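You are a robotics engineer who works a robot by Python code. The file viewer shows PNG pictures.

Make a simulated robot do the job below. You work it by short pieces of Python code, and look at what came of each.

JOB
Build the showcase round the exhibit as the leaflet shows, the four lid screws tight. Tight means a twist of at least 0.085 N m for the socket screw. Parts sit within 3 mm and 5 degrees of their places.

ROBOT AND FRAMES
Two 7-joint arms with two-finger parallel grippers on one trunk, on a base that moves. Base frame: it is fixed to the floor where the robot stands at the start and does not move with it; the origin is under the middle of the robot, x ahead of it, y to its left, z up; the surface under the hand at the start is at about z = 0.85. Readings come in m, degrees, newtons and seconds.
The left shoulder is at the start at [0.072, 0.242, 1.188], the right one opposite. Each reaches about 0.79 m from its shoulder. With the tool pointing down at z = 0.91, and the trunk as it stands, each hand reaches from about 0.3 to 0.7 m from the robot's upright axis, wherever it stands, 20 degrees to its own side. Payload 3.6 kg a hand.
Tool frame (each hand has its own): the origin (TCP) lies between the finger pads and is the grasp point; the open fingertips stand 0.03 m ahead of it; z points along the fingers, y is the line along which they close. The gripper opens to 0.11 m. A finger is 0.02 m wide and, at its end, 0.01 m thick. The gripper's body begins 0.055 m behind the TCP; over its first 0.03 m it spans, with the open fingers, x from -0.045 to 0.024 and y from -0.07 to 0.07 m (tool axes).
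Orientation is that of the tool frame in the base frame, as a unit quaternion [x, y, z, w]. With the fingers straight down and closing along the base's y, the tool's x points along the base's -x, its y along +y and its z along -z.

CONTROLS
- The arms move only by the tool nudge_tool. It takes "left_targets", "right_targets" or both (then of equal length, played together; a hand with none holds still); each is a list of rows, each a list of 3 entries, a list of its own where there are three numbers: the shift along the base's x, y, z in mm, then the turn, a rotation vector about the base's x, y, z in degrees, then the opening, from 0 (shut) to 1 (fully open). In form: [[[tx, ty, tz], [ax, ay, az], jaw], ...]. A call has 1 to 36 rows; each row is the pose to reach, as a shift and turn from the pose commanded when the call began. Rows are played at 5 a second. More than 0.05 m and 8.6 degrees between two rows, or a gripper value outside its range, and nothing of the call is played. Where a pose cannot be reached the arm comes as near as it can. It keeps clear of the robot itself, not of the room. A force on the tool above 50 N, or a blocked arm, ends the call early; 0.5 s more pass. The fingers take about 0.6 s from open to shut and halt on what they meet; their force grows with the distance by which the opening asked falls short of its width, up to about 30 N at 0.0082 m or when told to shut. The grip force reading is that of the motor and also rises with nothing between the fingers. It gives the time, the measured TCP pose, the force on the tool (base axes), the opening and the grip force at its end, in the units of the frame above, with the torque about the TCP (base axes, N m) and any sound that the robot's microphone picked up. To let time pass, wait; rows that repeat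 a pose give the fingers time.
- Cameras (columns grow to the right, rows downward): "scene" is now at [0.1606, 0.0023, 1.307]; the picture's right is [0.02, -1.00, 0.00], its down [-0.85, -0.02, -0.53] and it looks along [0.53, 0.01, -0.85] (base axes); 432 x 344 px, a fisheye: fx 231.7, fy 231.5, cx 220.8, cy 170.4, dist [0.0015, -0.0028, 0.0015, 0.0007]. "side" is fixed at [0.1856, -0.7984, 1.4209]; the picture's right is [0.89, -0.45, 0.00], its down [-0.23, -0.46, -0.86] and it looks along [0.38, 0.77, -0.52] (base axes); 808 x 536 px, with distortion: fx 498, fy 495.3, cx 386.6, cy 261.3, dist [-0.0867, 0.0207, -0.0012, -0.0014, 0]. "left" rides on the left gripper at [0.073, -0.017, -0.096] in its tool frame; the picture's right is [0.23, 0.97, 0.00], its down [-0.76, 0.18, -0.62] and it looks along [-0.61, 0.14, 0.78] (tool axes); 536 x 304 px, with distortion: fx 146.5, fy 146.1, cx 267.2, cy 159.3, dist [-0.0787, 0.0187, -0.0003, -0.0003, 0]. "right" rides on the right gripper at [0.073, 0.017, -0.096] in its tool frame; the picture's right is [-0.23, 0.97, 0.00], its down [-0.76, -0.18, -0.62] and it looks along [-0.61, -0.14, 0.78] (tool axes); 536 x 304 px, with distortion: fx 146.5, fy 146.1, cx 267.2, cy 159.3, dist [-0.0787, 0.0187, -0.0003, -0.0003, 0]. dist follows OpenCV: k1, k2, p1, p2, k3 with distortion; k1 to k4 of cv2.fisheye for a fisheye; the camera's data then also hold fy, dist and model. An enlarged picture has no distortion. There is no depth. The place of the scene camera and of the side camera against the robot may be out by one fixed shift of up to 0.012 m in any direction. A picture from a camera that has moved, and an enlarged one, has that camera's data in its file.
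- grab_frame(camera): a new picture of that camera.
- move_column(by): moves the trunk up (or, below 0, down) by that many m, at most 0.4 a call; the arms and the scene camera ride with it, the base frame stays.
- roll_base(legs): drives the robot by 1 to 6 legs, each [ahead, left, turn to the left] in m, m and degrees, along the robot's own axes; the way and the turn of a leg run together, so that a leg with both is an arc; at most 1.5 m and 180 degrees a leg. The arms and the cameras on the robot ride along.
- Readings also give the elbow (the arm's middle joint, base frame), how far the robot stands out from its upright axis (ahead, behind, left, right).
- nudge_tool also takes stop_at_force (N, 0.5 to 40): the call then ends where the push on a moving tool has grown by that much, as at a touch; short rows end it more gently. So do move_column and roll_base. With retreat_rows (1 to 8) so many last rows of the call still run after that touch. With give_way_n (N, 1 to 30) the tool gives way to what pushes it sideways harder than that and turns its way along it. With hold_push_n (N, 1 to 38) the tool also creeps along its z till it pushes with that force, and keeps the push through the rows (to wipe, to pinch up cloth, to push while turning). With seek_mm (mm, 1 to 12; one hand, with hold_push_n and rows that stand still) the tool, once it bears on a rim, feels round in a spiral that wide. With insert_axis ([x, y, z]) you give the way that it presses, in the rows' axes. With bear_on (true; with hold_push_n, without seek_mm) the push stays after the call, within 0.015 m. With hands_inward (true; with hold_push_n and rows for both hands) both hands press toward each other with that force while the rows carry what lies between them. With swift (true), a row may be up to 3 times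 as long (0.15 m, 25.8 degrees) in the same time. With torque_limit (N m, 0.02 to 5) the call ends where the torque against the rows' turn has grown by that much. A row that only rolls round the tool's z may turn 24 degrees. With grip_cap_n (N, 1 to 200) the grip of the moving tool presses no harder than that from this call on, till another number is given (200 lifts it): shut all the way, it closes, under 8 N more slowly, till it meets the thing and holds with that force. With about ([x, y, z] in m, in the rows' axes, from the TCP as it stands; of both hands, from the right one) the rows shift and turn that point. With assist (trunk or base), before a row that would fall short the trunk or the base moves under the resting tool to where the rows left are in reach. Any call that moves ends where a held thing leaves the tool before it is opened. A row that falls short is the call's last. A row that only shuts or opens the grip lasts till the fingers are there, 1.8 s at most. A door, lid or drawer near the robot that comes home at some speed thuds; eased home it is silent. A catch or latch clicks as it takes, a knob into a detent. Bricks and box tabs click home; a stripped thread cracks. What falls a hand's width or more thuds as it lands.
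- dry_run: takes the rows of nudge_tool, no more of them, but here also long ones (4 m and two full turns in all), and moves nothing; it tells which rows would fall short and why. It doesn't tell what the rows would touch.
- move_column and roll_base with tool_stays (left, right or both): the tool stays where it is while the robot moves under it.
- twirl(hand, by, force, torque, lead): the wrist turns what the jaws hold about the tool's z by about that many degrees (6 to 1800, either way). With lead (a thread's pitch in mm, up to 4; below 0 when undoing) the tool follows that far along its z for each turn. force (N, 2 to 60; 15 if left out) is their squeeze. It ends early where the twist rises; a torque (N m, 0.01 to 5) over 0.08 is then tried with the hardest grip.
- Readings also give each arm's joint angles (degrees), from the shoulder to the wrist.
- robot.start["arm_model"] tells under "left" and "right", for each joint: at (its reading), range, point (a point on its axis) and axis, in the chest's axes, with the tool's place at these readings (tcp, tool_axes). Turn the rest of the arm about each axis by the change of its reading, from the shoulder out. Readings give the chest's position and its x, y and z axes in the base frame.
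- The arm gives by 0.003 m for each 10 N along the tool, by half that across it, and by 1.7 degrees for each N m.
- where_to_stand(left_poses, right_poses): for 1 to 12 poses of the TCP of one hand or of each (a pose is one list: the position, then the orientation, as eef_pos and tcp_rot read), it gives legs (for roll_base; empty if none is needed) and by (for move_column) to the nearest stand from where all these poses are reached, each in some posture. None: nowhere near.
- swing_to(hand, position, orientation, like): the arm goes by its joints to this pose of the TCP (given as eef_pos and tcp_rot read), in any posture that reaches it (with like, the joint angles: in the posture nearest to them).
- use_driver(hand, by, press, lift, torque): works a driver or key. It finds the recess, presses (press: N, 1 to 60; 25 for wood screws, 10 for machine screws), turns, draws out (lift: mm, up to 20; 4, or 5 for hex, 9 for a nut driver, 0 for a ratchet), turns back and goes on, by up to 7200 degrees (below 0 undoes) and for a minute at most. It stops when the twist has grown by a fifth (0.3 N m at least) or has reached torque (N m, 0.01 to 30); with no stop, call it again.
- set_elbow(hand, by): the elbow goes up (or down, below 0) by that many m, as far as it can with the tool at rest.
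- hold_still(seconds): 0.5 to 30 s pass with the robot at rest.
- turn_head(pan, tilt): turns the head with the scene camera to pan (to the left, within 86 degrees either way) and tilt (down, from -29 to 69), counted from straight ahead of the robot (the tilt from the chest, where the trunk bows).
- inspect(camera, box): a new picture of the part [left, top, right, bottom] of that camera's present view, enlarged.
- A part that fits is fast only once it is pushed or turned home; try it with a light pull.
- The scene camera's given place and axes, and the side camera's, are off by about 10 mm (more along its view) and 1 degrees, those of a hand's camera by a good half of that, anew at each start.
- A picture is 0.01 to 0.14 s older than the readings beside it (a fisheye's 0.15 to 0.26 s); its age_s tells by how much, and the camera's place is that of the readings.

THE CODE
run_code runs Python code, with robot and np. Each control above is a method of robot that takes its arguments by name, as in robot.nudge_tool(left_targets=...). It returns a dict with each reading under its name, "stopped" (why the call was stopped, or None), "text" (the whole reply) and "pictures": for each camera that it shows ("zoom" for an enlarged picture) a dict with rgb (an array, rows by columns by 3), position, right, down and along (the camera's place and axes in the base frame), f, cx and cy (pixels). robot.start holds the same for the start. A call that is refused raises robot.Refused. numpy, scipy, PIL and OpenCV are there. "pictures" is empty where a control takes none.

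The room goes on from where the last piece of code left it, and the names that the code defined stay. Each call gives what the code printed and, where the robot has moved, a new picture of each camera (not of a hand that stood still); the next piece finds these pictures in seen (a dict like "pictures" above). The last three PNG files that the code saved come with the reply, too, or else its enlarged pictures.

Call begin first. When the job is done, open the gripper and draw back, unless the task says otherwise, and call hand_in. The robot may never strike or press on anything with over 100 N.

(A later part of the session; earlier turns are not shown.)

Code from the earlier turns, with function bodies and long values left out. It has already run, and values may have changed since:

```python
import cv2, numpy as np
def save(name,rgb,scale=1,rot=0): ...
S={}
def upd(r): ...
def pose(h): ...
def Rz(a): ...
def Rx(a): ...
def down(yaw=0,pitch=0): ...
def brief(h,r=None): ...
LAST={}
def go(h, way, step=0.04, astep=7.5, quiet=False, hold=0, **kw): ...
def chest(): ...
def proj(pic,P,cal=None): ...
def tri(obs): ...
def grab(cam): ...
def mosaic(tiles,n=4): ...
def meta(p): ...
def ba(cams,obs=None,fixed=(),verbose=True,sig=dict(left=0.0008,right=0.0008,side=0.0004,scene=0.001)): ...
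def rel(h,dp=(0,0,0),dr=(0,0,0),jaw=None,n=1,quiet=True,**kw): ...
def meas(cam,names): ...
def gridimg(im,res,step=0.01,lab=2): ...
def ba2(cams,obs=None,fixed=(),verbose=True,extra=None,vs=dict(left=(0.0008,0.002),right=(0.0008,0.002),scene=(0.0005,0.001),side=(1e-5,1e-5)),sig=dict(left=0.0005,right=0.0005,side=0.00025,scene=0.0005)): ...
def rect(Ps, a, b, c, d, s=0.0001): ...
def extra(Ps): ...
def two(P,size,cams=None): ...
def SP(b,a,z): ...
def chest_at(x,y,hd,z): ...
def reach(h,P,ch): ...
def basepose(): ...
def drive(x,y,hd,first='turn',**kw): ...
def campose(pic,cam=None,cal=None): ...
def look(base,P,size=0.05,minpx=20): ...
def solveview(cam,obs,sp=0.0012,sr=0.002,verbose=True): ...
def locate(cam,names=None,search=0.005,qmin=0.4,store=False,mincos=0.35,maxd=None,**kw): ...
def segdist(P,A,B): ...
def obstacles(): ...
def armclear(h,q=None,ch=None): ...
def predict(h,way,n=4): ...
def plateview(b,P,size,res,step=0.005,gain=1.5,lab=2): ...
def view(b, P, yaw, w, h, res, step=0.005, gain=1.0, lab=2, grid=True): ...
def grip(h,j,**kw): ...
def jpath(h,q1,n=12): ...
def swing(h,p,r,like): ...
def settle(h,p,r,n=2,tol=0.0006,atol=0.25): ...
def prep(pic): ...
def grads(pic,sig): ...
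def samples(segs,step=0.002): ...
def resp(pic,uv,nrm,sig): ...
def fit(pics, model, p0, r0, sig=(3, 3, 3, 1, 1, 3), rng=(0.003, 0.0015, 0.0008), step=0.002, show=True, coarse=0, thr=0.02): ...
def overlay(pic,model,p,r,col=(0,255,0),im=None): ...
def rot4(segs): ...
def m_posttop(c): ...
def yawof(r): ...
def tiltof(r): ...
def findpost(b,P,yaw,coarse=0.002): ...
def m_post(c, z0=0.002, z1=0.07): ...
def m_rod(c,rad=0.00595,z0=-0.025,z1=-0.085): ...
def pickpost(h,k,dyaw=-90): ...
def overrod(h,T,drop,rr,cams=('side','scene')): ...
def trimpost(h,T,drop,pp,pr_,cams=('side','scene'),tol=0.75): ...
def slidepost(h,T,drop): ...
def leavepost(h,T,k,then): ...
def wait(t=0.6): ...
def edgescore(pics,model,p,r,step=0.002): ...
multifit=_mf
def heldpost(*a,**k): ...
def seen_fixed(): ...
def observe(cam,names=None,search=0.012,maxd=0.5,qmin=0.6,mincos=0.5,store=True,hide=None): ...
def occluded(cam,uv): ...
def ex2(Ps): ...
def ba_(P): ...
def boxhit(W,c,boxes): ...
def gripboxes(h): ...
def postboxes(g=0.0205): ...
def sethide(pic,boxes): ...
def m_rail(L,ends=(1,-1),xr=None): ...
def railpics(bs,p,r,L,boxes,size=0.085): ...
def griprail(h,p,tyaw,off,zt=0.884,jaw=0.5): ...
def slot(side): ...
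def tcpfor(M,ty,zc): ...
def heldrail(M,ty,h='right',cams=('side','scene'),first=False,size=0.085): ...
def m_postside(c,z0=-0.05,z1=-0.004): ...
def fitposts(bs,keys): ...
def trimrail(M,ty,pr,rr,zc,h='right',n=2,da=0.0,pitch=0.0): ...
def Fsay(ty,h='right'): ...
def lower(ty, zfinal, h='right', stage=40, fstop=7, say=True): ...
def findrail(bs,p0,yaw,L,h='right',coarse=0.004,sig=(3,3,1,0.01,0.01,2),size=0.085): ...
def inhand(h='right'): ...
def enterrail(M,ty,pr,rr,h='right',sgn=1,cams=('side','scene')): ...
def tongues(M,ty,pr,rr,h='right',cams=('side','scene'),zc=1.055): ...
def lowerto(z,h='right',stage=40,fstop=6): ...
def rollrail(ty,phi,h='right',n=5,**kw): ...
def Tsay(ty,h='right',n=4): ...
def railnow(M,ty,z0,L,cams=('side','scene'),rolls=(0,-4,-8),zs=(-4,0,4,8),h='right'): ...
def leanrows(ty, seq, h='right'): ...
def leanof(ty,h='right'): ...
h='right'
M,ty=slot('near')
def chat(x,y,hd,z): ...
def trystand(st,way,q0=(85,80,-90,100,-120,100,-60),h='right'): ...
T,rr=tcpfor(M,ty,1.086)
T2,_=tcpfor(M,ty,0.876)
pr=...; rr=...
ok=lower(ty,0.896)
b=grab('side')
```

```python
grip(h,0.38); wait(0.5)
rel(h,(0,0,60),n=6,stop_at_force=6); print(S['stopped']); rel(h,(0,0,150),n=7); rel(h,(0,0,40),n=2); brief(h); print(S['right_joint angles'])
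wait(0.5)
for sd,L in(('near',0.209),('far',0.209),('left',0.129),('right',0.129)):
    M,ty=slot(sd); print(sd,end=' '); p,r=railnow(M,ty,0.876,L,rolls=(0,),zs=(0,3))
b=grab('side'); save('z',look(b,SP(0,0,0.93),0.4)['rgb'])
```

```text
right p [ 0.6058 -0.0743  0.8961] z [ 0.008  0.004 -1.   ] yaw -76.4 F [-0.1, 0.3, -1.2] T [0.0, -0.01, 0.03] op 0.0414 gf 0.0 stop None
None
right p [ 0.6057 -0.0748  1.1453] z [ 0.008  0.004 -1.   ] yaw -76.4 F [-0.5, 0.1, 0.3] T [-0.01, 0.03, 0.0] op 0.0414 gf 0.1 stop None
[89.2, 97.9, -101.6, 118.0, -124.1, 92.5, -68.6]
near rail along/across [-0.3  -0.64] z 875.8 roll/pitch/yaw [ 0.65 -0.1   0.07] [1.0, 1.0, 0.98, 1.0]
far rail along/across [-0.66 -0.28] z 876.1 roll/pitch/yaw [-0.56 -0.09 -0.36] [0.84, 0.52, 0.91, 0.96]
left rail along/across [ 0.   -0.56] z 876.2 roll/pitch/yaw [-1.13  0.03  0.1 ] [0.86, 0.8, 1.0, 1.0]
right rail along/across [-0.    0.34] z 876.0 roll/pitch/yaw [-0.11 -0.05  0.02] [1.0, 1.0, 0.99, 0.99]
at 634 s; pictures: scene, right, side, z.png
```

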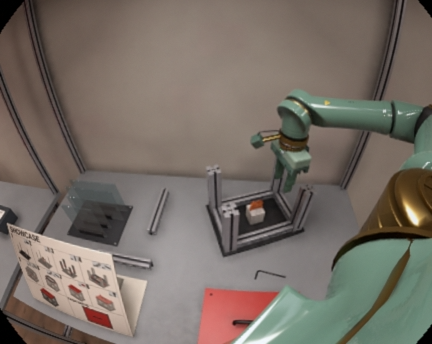

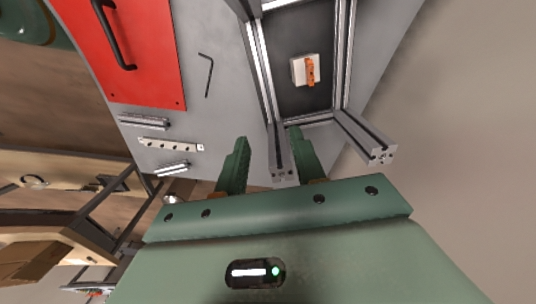

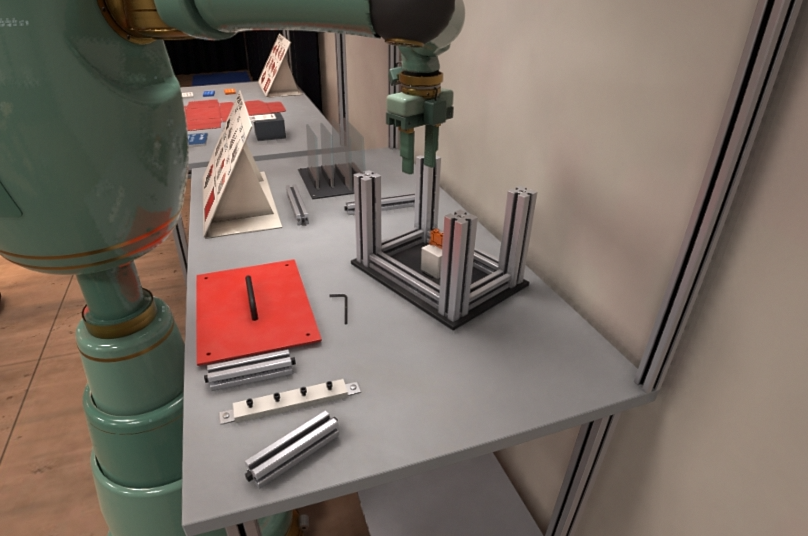

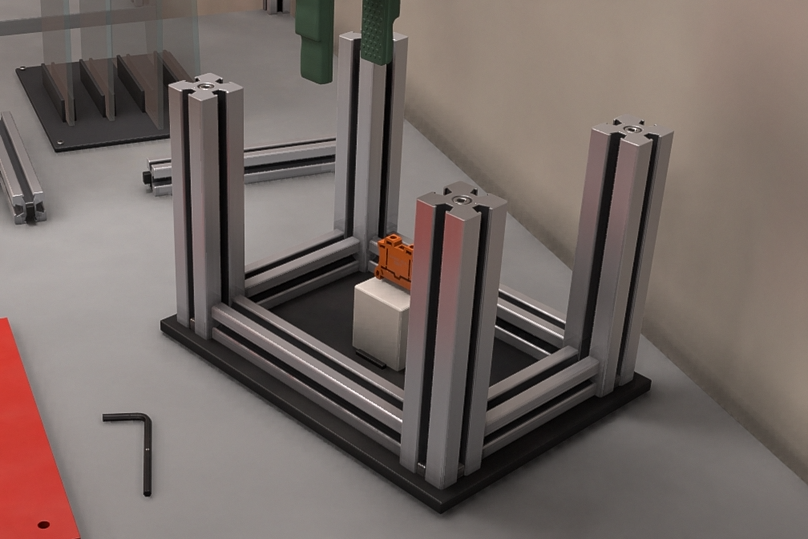

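```python
rel(h,(0,20,45),n=2)
drive(0.094,0.28,55)
upd(robot.turn_head(pan=-28,tilt=42))
brief(h); brief('left'); print(S['right_joint angles'],S['chest position'])
wait(0.5)
b=locate('scene',qmin=0.45,sr=0.004,sp=0.002,mincos=0.3)
save('z',look(b,(0.68,0.58,0.93),0.36)['rgb'],2)
s=grab('side'); save('z2',look(s,(0.68,0.58,0.93),0.3)['rgb'],1.5)
```

```text
base [0.096, 0.2787, 55.2] None
right p [0.6539 0.2581 1.1904] z [ 0.006  0.006 -1.   ] yaw -63.2 F [-0.1, -0.4, 0.3] T [-0.01, 0.01, 0.01] op 0.0414 gf 0.0 stop None
left p [0.0596 0.8519 1.3607] z [ 0.002 -0.    -1.   ] yaw -4.9 F [0.2, -0.3, 0.4] T [0.0, 0.05, 0.0] op 0.1101 gf 0.0 stop None
[91.1, 95.9, -94.5, 119.2, -124.8, 103.3, -70.6] [0.1023, 0.2848, 1.405]
scene view shift [ 2.54  0.11 -0.58] turn [-0.   -0.04  0.1 ] ['tNL 0.27', 'tFL 0.27']
at 640 s; pictures: scene, right, left, side, z.png, z2.png
```

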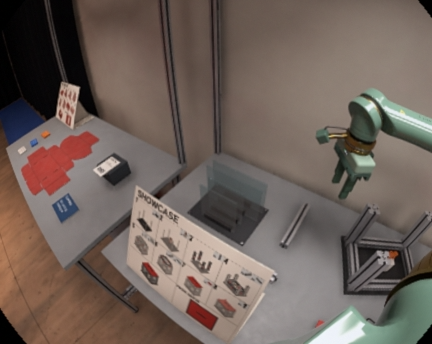

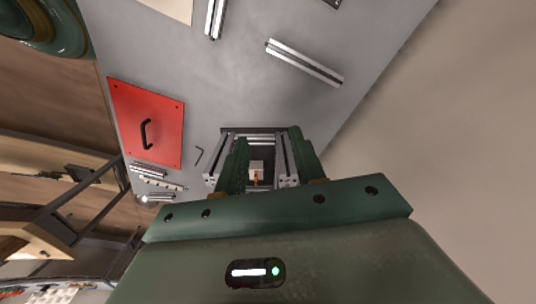

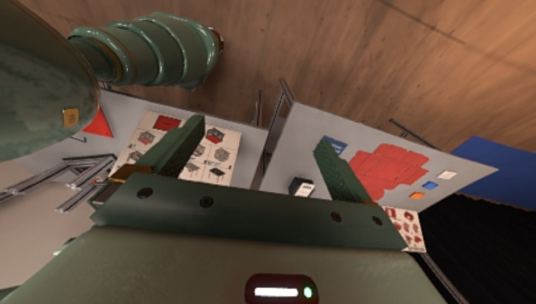

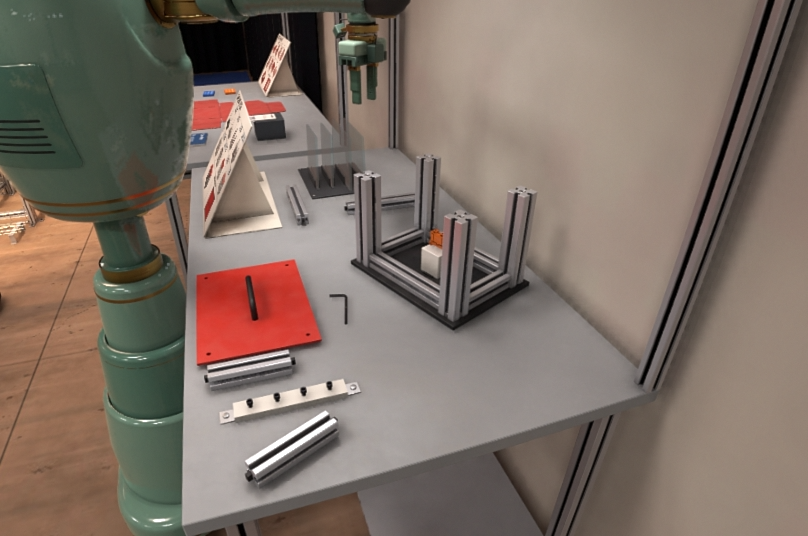

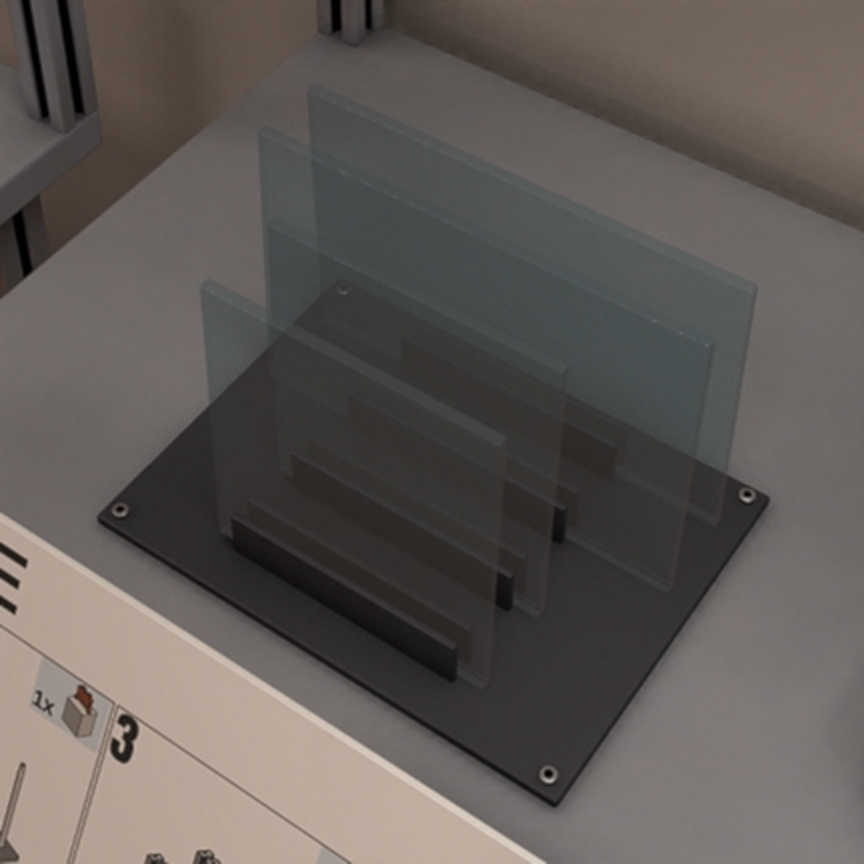

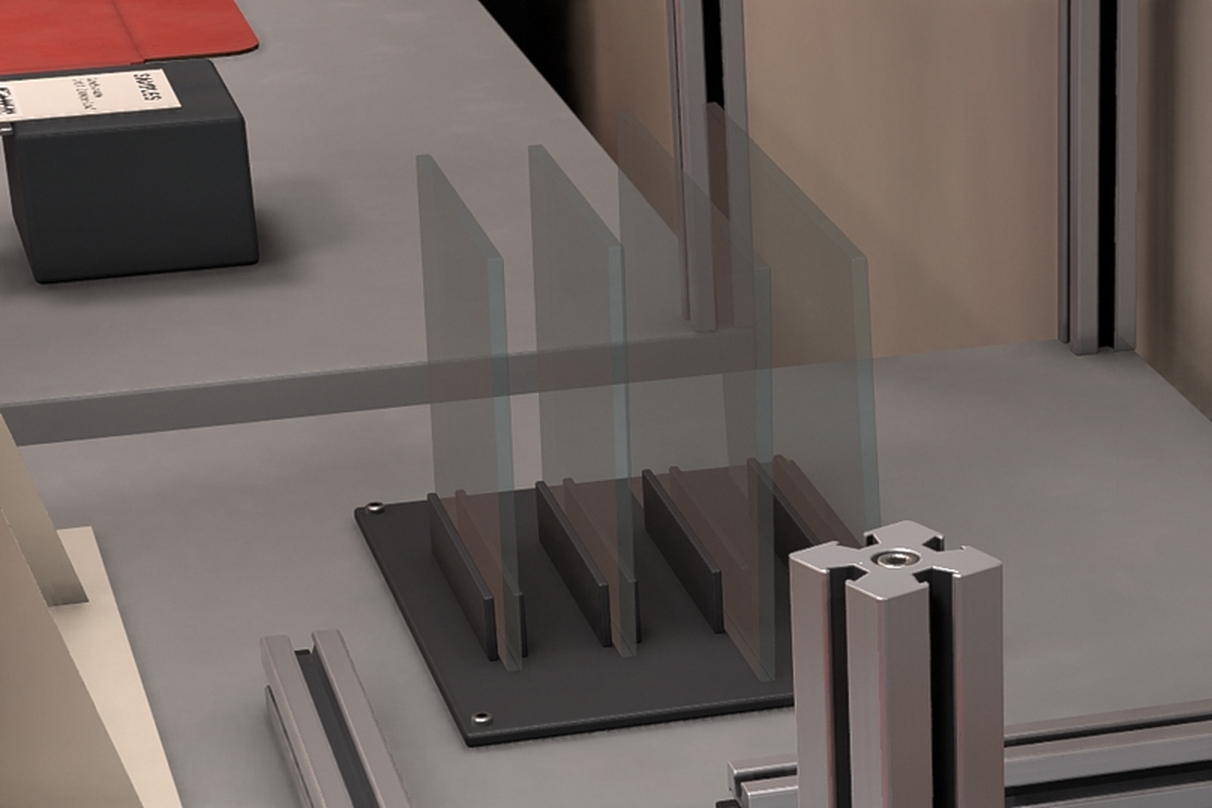

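```python
zh=look(b,(0.68,0.58,0.93),0.36); zs_=look(s,(0.68,0.58,0.93),0.3)
cs={'A':[((205,285),(423,155)),((501,437),(496,258)),((487,686),(514,669))],'B':[((270,222),(535,146)),((563,365),(615,246)),((543,614),(629,655))],'C':[((262,129),(625,112)),((711,341),(763,266)),((670,588),(767,679))],'D':[((312,88),(712,102)),((753,285),(858,257))]}
PC={}
for k,v in cs.items():
    X=[tri([(zh,(np.array(a)+0.5)/2-0.5),(zs_,(np.array(c)+0.5)/1.5-0.5)]) for a,c in v]
    PC[k]=[x[0] for x in X]; d=X[0][0]-X[1][0]
    print(k,[(np.round(x[0],4).tolist(),x[1]) for x in X],'W %.4f'%np.linalg.norm(d),'yaw %.2f'%np.degrees(np.arctan2(d[1],d[0])), 'H %.4f'%np.linalg.norm(X[1][0]-X[2][0]) if len(X)>2 else '')
```

```text
A [([0.6384, 0.6579, 1.0123], [0.68, 0.68]), ([0.6193, 0.5185, 1.0123], [0.16, 0.16]), ([0.6134, 0.5165, 0.8569], [0.14, 0.14])] W 0.1407 yaw 82.21 H 0.1556
B [([0.6825, 0.6531, 1.0117], [0.52, 0.52]), ([0.6622, 0.512, 1.0127], [0.21, 0.21]), ([0.6571, 0.5098, 0.8569], [0.07, 0.07])] W 0.1426 yaw 81.80 H 0.1559
C [([0.7328, 0.6861, 1.0113], [0.42, 0.42]), ([0.7001, 0.4657, 1.0125], [0.06, 0.06]), ([0.6951, 0.4653, 0.8567], [0.04, 0.04])] W 0.2228 yaw 81.55 H 0.1559
D [([0.7675, 0.6796, 1.0123], [1.01, 1.01]), ([0.7353, 0.461, 1.0128], [0.59, 0.59])] W 0.2210 yaw 81.64
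at 640 s; pictures: 1919_zoom.png, 1920_zoom.png
```

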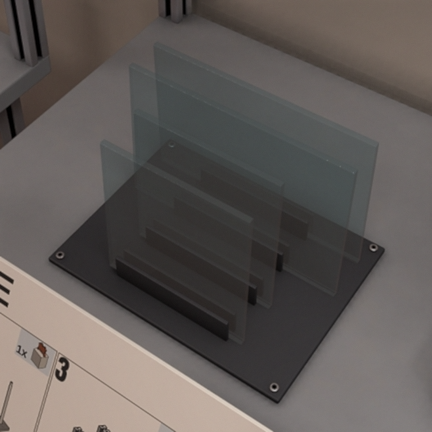

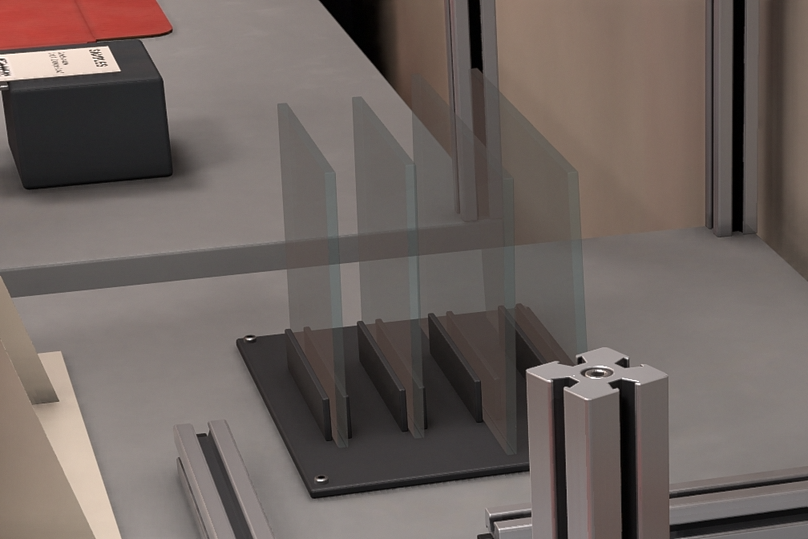

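```python
PT=0.006; PH=0.156
def m_pane(W,H=None,T=None,zr=None):
    # origin in the middle of the bottom edge
    def model(c):
        Hh=H or PH; Tt=T or PT
        lo,hi=np.array([-W/2,-Tt/2,0]),np.array([W/2,Tt/2,Hh]); segs=[]
        vis=lambda ax,s:(c[ax]>hi[ax]) if s>0 else (c[ax]<lo[ax])
        for ax in range(3):
            u,w=[i for i in range(3) if i!=ax]
            for su in(1,-1):
                for sw in(1,-1):
                    if not(vis(u,su) or vis(w,sw)): continue
                    A=np.zeros(3);B=np.zeros(3); A[ax]=lo[ax]+0.0008; B[ax]=hi[ax]-0.0008
                    for X in(A,B): X[u]=hi[u] if su>0 else lo[u]; X[w]=hi[w] if sw>0 else lo[w]
                    if zr is not None:
                        if ax==2: A[2]=max(A[2],zr[0]); B[2]=min(B[2],zr[1])
                        elif not(zr[0]<=A[2]<=zr[1]): continue
                    for _ in range(4 if ax==1 else 1): segs.append((A,B))
        return segs
    return model
def panepics(bs,p,r,W,boxes=(),size=0.08,zs=(0.02,0.136)):
    pics=[]
    for b in bs:
        for e in(1,-1):
            for z in zs:
                P=p+r.apply([e*(W/2-0.015),0,z]); c,Rc=campose(b); uv=proj(b,P); Hh,Ww=b['rgb'].shape[:2]
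                if (P-c)@Rc[:,2]<0.2*np.linalg.norm(P-c) or not(0<uv[0]<Ww and 0<uv[1]<Hh): continue
                pics.append(sethide(look(b,P,size),list(boxes)))
    return pics
PANE={}
for k,W,lean in(('A',0.142,2),('C',0.222,2)):
    top=(PC[k][0]+PC[k][1])/2; r0=Rz(81.75)*Rx(lean); p0=top-r0.apply([0,0,PH])
    pics=panepics([s,b],p0,r0,W,postboxes())
    p,r=multifit(pics,m_pane(W),p0,r0,[np.zeros(3)],sig=(3,2,2,1,0.05,0.5),rng=(0.0015,0.001,0.0007),thr=0.004)
    PANE[k]=(p,r,W); print(k,np.round(p,4),np.round((Rz(81.75).inv()*r).as_rotvec(degrees=True),2),LAST['fitq'])
    save('m'+k,mosaic([cv2.resize(i,(380,380)) for i in LAST['ims']],4))
```

```text
A [0.6243 0.5878 0.8554] [ 1.64  0.07 -0.08] [0.59, 0.51, 0.59, 0.53, 0.58, 0.6, 0.54, 0.6]
C [0.7122 0.5772 0.8554] [ 1.65  0.04 -0.11] [0.53, 0.44, 0.56, 0.51, 0.48, 0.55, 0.3, 0.35]
at 640 s; pictures: mA.png, mC.png
```

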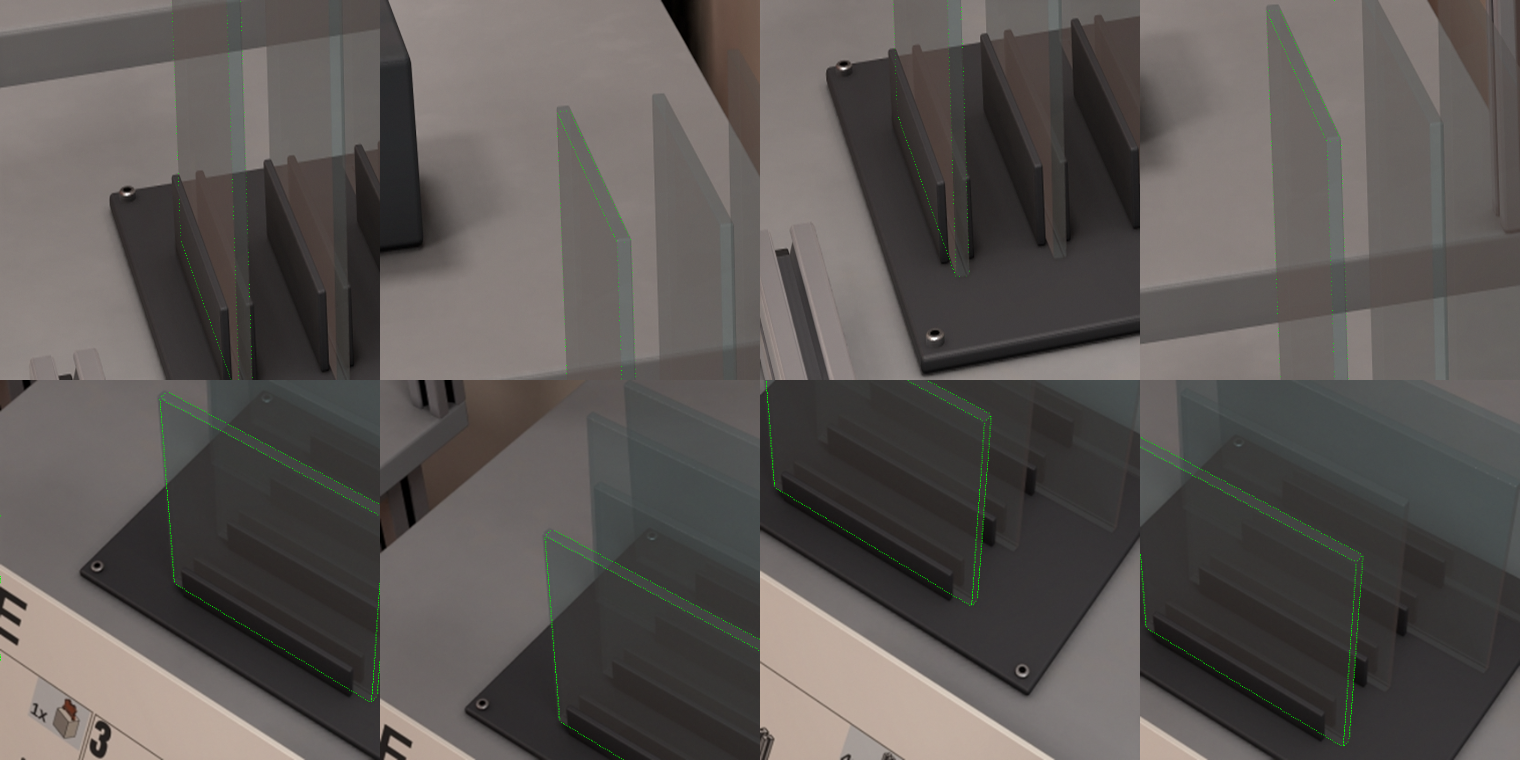

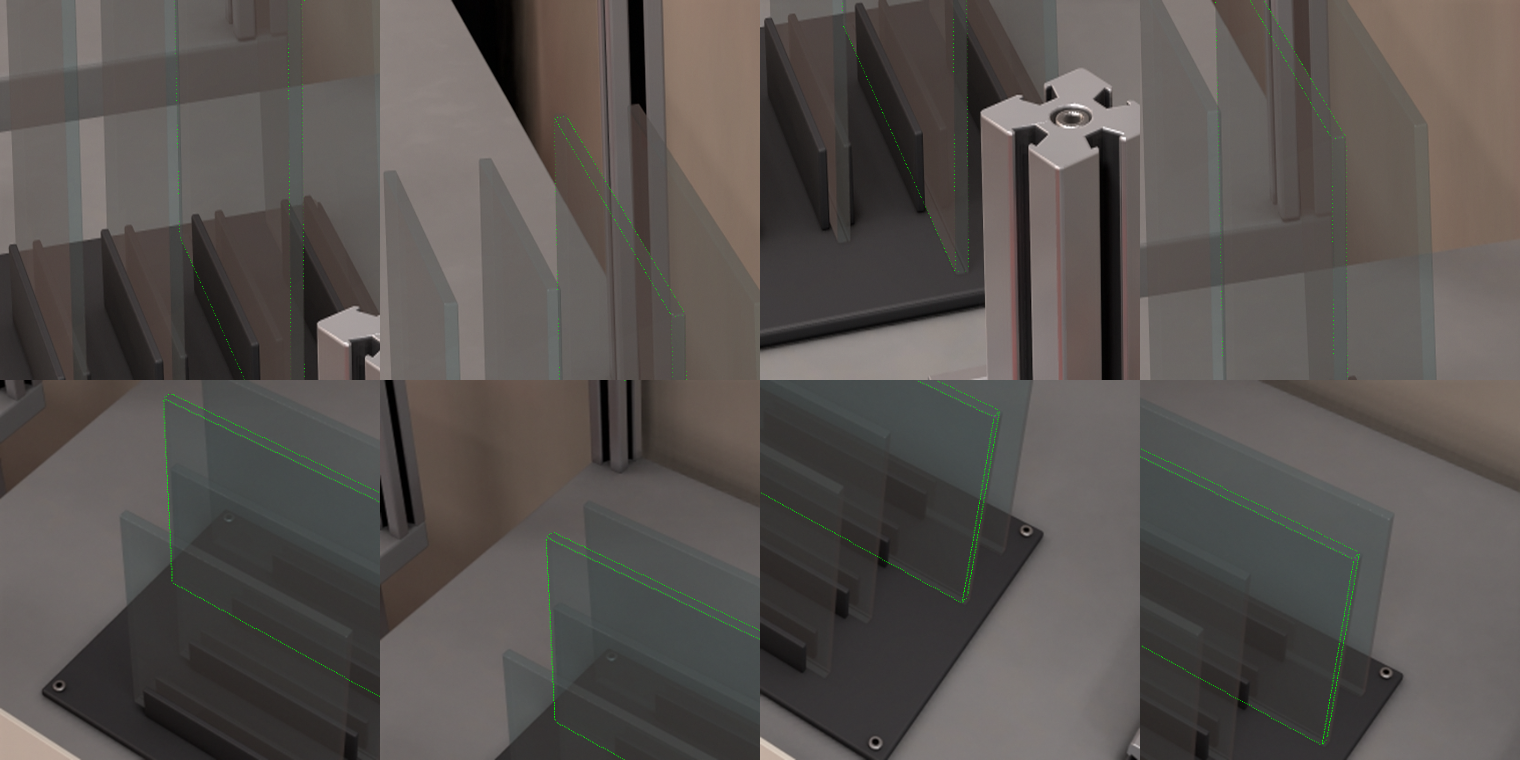

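```python
for k,W,lean in(('B',0.142,1.65),('D',0.222,-1.65)):
    top=(PC[k][0]+PC[k][1])/2; r0=Rz(81.7)*Rx(lean); p0=top-r0.apply([0,0,PH])
    pics=panepics([s,b],p0,r0,W,postboxes())
    p,r=multifit(pics,m_pane(W),p0,r0,[np.zeros(3)],sig=(3,2,2,1,0.05,0.5),rng=(0.0015,0.001,0.0007),thr=0.004)
    PANE[k]=(p,r,W); print(k,np.round(p,4),np.round((Rz(81.75).inv()*r).as_rotvec(degrees=True),2),LAST['fitq'])
p,r,W=PANE['C']; rr=down(81.65-180)
G=p+r.apply([0,0,PH*0.5]); G[2]=1.003
predict(h,[((0.68,0.45,1.19),rr),(G+[0,0,0.08],rr),(G,rr),(G+[0,0,0.23],rr)])
go(h,[((0.68,0.45,1.19),rr,0.22),(G+[0,0,0.10],rr),(G+[0,0,0.055],rr)],step=0.03); print(S['right_joint angles'],armclear(h))
wait(0.5); bh=grab('right'); save('z',overlay(look(bh,G,0.3),m_pane(W),p,r),2)
s=grab('side'); save('z2',look(s,G+[0,0,0.02],0.2)['rgb'])
```

```text
B [0.6688 0.5838 0.855 ] [ 1.58 -0.01 -0.11] [0.53, 0.52, 0.52, 0.52, 0.38, 0.45, 0.27, 0.3]
D [0.7552 0.5687 0.8565] [-1.75  0.    0.01] [0.5, 0.53, 0.41, 0.56, 0.43, 0.48, 0.56, 0.59]
[0.68 0.45 1.19] [  89.   60.  -91.   89. -124.  105.  -30.] err 0.0000 ('wrist', 'FL', 0.247)
[0.714 0.577 1.083] [  78.   24.  -89.   32. -120.   92.  -46.] err 0.0000 ('upper', 'leaf0', 0.19)
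[0.714 0.577 1.003] [  71.   14.  -90.   11. -112.   80.  -52.] err 0.0096 ('upper', 'leaf1', 0.138)
[0.714 0.577 1.233] [  94.   30.  -93.   44. -123.  111.  -49.] err 0.0000 ('upper', 'leaf0', 0.177)
right p [0.7135 0.576  1.0575] z [-0.004 -0.001 -1.   ] yaw -98.4 F [0.4, 0.6, -0.4] T [0.01, -0.04, -0.03] op 0.0245 gf 0.1 stop None
[75.5, 21.2, -88.1, 25.4, -119.2, 89.6, -48.7] [('upper', 'leaf0', 0.175), ('fore', 'leaf1', 0.19), ('wrist', 'leaf7', 0.219)]
at 644 s; pictures: scene, right, side, z.png, z2.png
```

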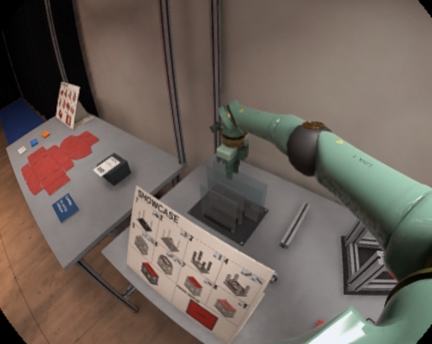

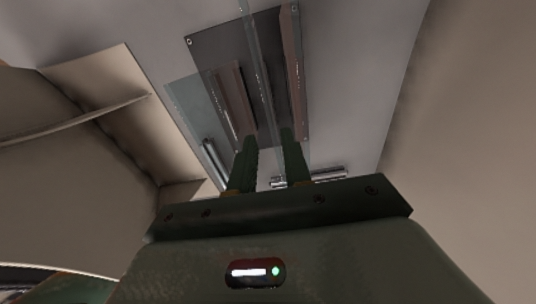

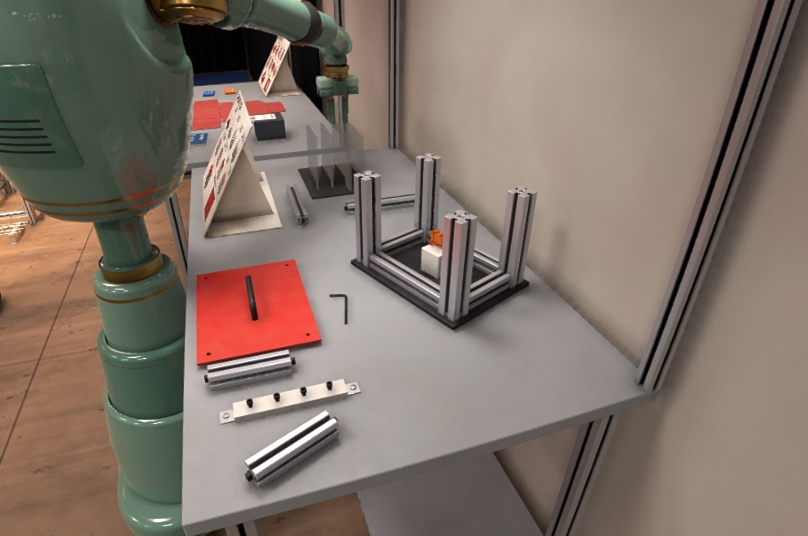

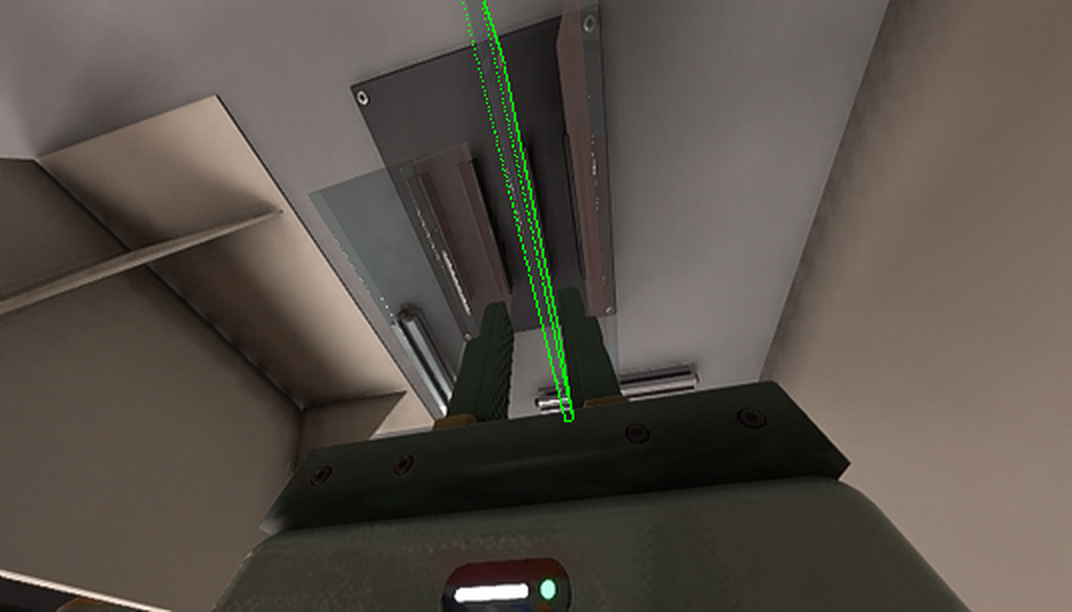

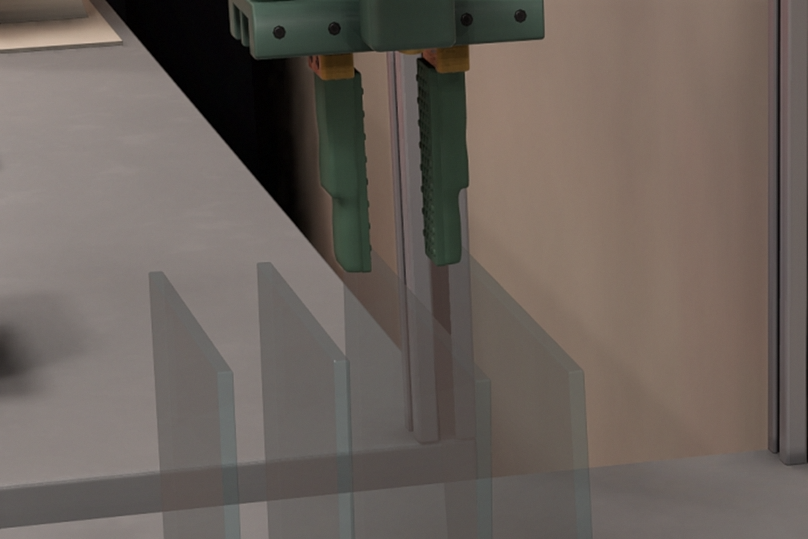

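```python
rel(h,(0,0,25),n=1)
upd(robot.move_column(by=-0.075,tool_stays='right')); brief(h); print(S['right_joint angles'],S['chest position'],S['right_elbow'],armclear(h))
predict(h,[(G+[0,0,0.05],rr),(G,rr),(G+[0,0,0.23],rr)])
```

```text
right p [0.7138 0.5774 1.0832] z [-0.002 -0.001 -1.   ] yaw -98.4 F [0.3, 0.2, 0.0] T [0.02, 0.0, -0.01] op 0.0245 gf 0.1 stop None
[88.3, 32.8, -92.5, 48.8, -120.8, 101.0, -41.8] [0.1078, 0.2937, 1.33] [0.5937, 0.3152, 1.3053] [('upper', 'leaf0', 0.16), ('fore', 'leaf0', 0.208), ('wrist', 'leaf7', 0.225)]
[0.714 0.577 1.053] [  85.   32.  -92.   47. -121.   97.  -41.] err 0.0000 ('upper', 'leaf0', 0.15)
[0.714 0.577 1.003] [  79.   28.  -90.   40. -120.   91.  -42.] err 0.0000 ('upper', 'leaf0', 0.129)
[0.714 0.577 1.233] [ 105.   31.  -96.   46. -124.  120.  -53.] err 0.0000 ('upper', 'leaf0', 0.152)
at 646 s; pictures: scene, right, left, side
```

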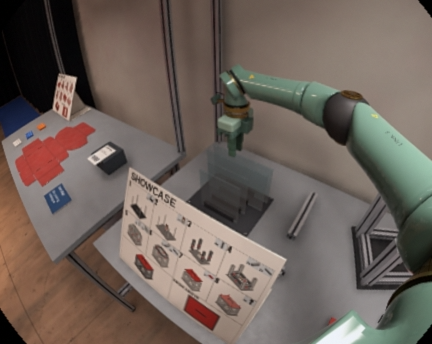

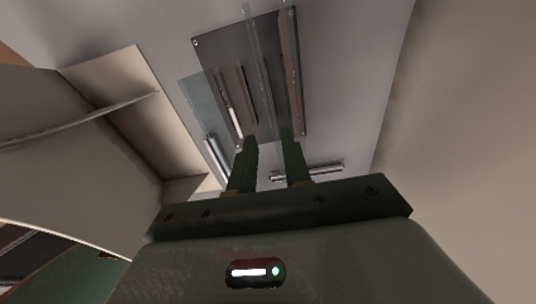

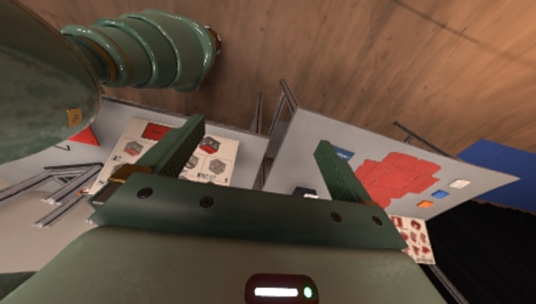

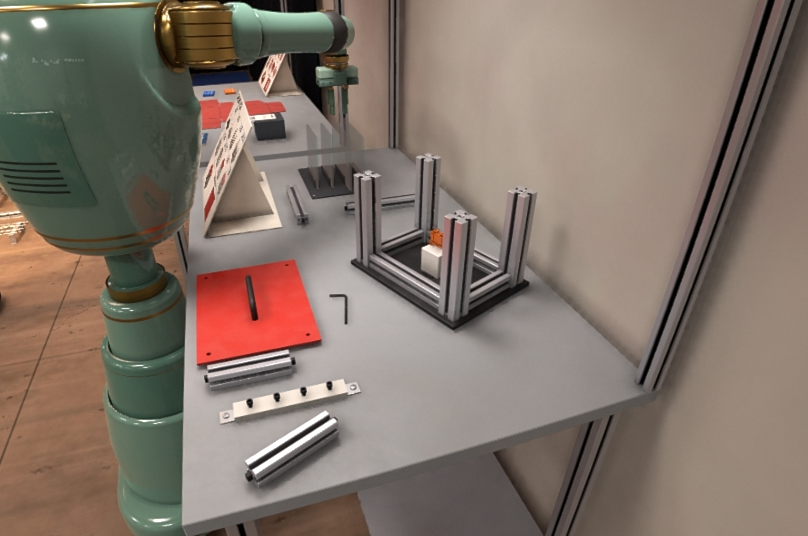

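```python
go(h,[(G+[0.001,0,0.046],rr)],step=0.02); wait(0.5)
def panetop(p,r,W,h='right'):
    bh=grab(h); pics=[sethide(look(bh,p+r.apply([e,0,PH]),0.07),gripboxes(h)) for e in(0.0,0.045) for e in[e*np.sign(pose(h)[1].apply([1,0,0])@r.apply([1,0,0]))]]
    mdl=m_pane(W,zr=(PH-0.001,PH+0.001))
    p2,r2=multifit(pics,mdl,p,r,[r.apply([0,d/1000,0]) for d in(-3,-1.5,0,1.5,3)],sig=(0.01,3,0.3,0.001,0.001,0.3),rng=(0.001,0.0007),thr=0.004)
    t=p2+r2.apply([0,0,PH]); pt,q=pose(h); print('top edge in tool frame',np.round(q.inv().apply(t-pt)*1000,1),'shift',np.round(r.inv().apply(p2-p)*1000,1),LAST['fitq'])
    return p2,r2
p2,r2=panetop(p,r,W)
save('m',mosaic([cv2.resize(i,(500,500)) for i in LAST['ims']]+[cv2.resize(look(grab('side'),G+[0,0,0.02],0.08)['rgb'],(500,500))],3))
```

```text
right p [0.7157 0.5771 1.0495] z [-0.004 -0.001 -1.   ] yaw -98.4 F [0.2, 0.2, 0.3] T [-0.01, -0.03, 0.01] op 0.0245 gf 0.0 stop None
top edge in tool frame [-0.1  2.6 38.2] shift [-0.  -1.6 -0. ] [0.76, 0.91]
at 648 s; pictures: scene, right, side, m.png
```

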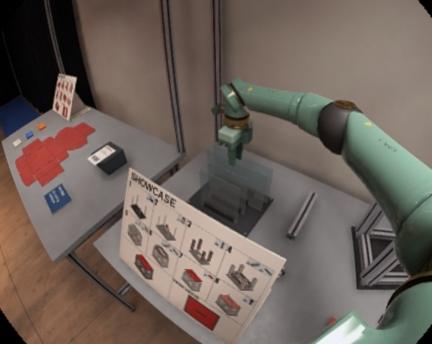

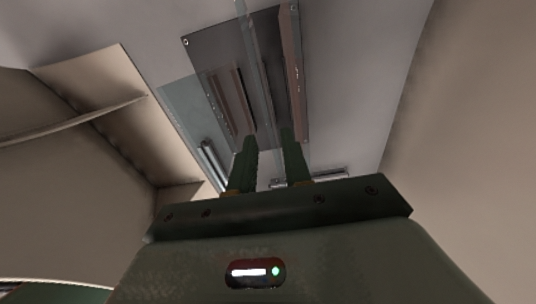

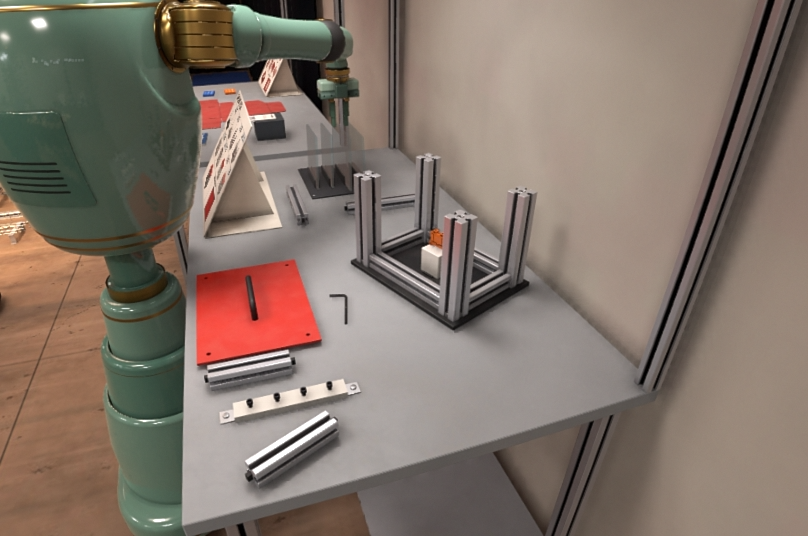

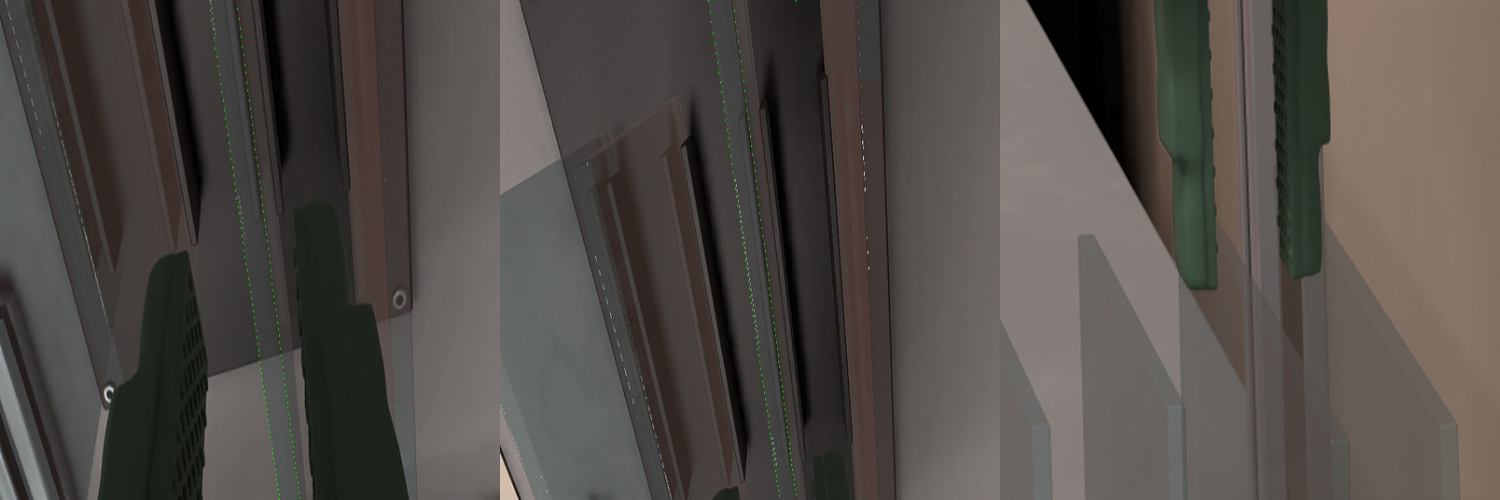

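```python
def grippane(p2,r2,W,h='right',dep=0.008):
    yw=yawof(r2); RL=r2*Rz(yw).inv(); rr=RL*down(yw-180); up=r2.apply([0,0,1]); G=p2+up*(PH-dep)
    go(h,[(G+up*0.044,rr)],step=0.01,quiet=True); go(h,[(G,rr)],step=0.008,stop_at_force=4,quiet=True)
    if S['stopped']: raise Exception('touch')
    brief(h); pt,q=pose(h); print('off',np.round(q.inv().apply(G-pt)*1000,1))
    grip(h,0); Fsay(yw)
    rel(h,up*35,n=7,stop_at_force=10); print(S['stopped']); Fsay(yw); brief(h)
    return G,rr
G,rr=grippane(p2,r2,W)
save('z2',look(grab('side'),G+[0,0,-0.03],0.25)['rgb'])
```

```text
right p [0.7187 0.5776 1.0048] z [-0.029  0.004 -1.   ] yaw -98.8 F [0.3, 0.8, -0.2] T [0.02, -0.03, 0.01] op 0.0245 gf 0.0 stop None
off [-1.3 -0.5  1.5]
right p [0.7181 0.5759 1.0039] z [-0.036  0.006 -0.999] yaw -98.6 F [-1.8, 0.2, 1.2] T [0.02, 0.18, 0.06] op 0.0055 gf 29.8 stop None
F along/across/up [0.31 1.97 1.11] T [0.26 0.01 0.07]
None
F along/across/up [-0.02  0.12 -2.61] T [-0.04  0.   -0.03]
right p [0.7216 0.5773 1.0387] z [-0.028  0.005 -1.   ] yaw -98.8 F [0.0, -0.2, -2.7] T [-0.01, -0.04, -0.03] op 0.0055 gf 29.5 stop None
at 655 s; pictures: scene, right, side, z2.png
```

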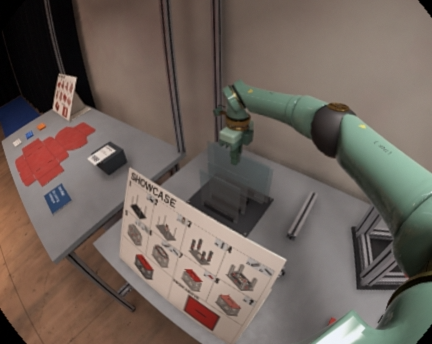

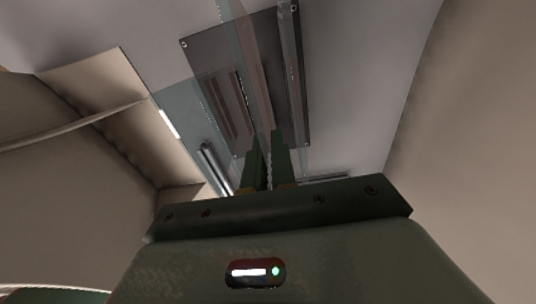

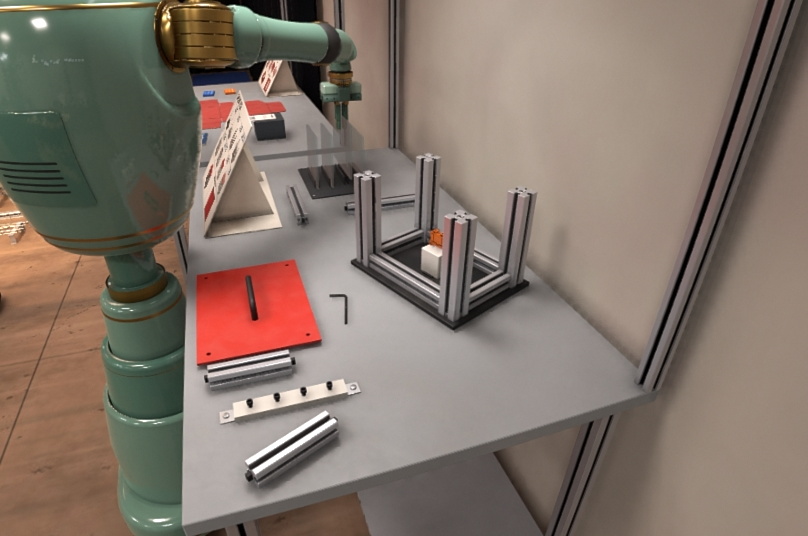

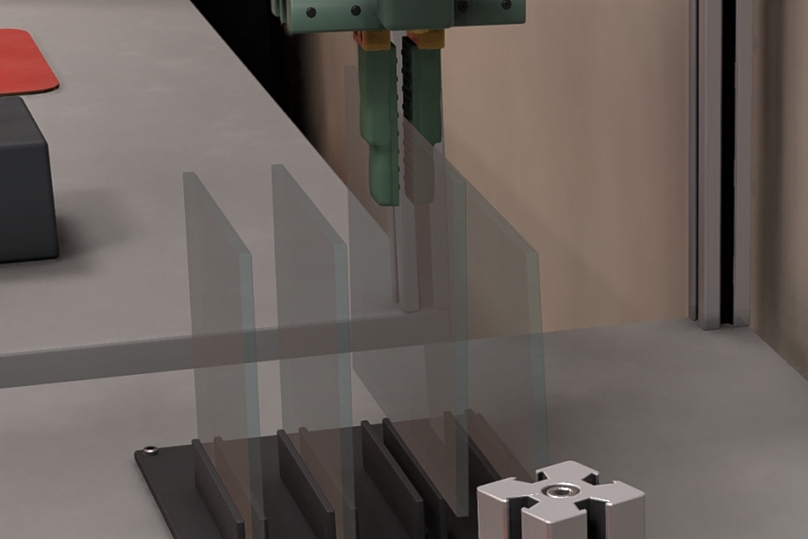

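```python
def panecarry(h='right'):
    pt,q=pose(h); go(h,[(pt+[0,0,0.03],down(-98.35))],step=0.01,quiet=True,stop_at_force=6)
    if S['stopped']: raise Exception('touch')
    upd(robot.move_column(by=1.45-S['chest position'][2])); pt,q=pose(h); brief(h)
    go(h,[((pt[0],pt[1],1.25),None),((0.66,0.33,1.25),None)],step=0.03); print(S['right_joint angles'])
panecarry()
HOLD=dict(L=0.222,off=np.array([0,0,PH-0.008]))
drive(0.072,0.08,32)
upd(robot.turn_head(pan=-38,tilt=42)); brief(h); print(S['right_joint angles'],S['chest position'])
```

```text
right p [0.7217 0.5778 1.1877] z [ 0.003 -0.003 -1.   ] yaw -98.3 F [-0.4, -0.3, -2.3] T [0.02, 0.01, -0.02] op 0.0055 gf 30.2 stop None
right p [0.6586 0.3314 1.2509] z [ 0.003 -0.003 -1.   ] yaw -98.3 F [-0.4, 0.3, -3.3] T [-0.02, -0.01, 0.03] op 0.0055 gf 29.7 stop None
[102.0, 81.4, -104.3, 110.9, -122.6, 104.7, -30.3]
base [0.0732, 0.0803, 32.1] None
right p [ 0.6111 -0.0932  1.2516] z [ 0.003 -0.001 -1.   ] yaw -121.6 F [0.1, 0.1, -2.3] T [0.0, -0.01, -0.01] op 0.0055 gf 30.0 stop None
[102.0, 81.4, -104.3, 110.9, -122.6, 104.7, -30.3] [0.076, 0.0823, 1.4501]
at 667 s; pictures: scene, right, left, side
```

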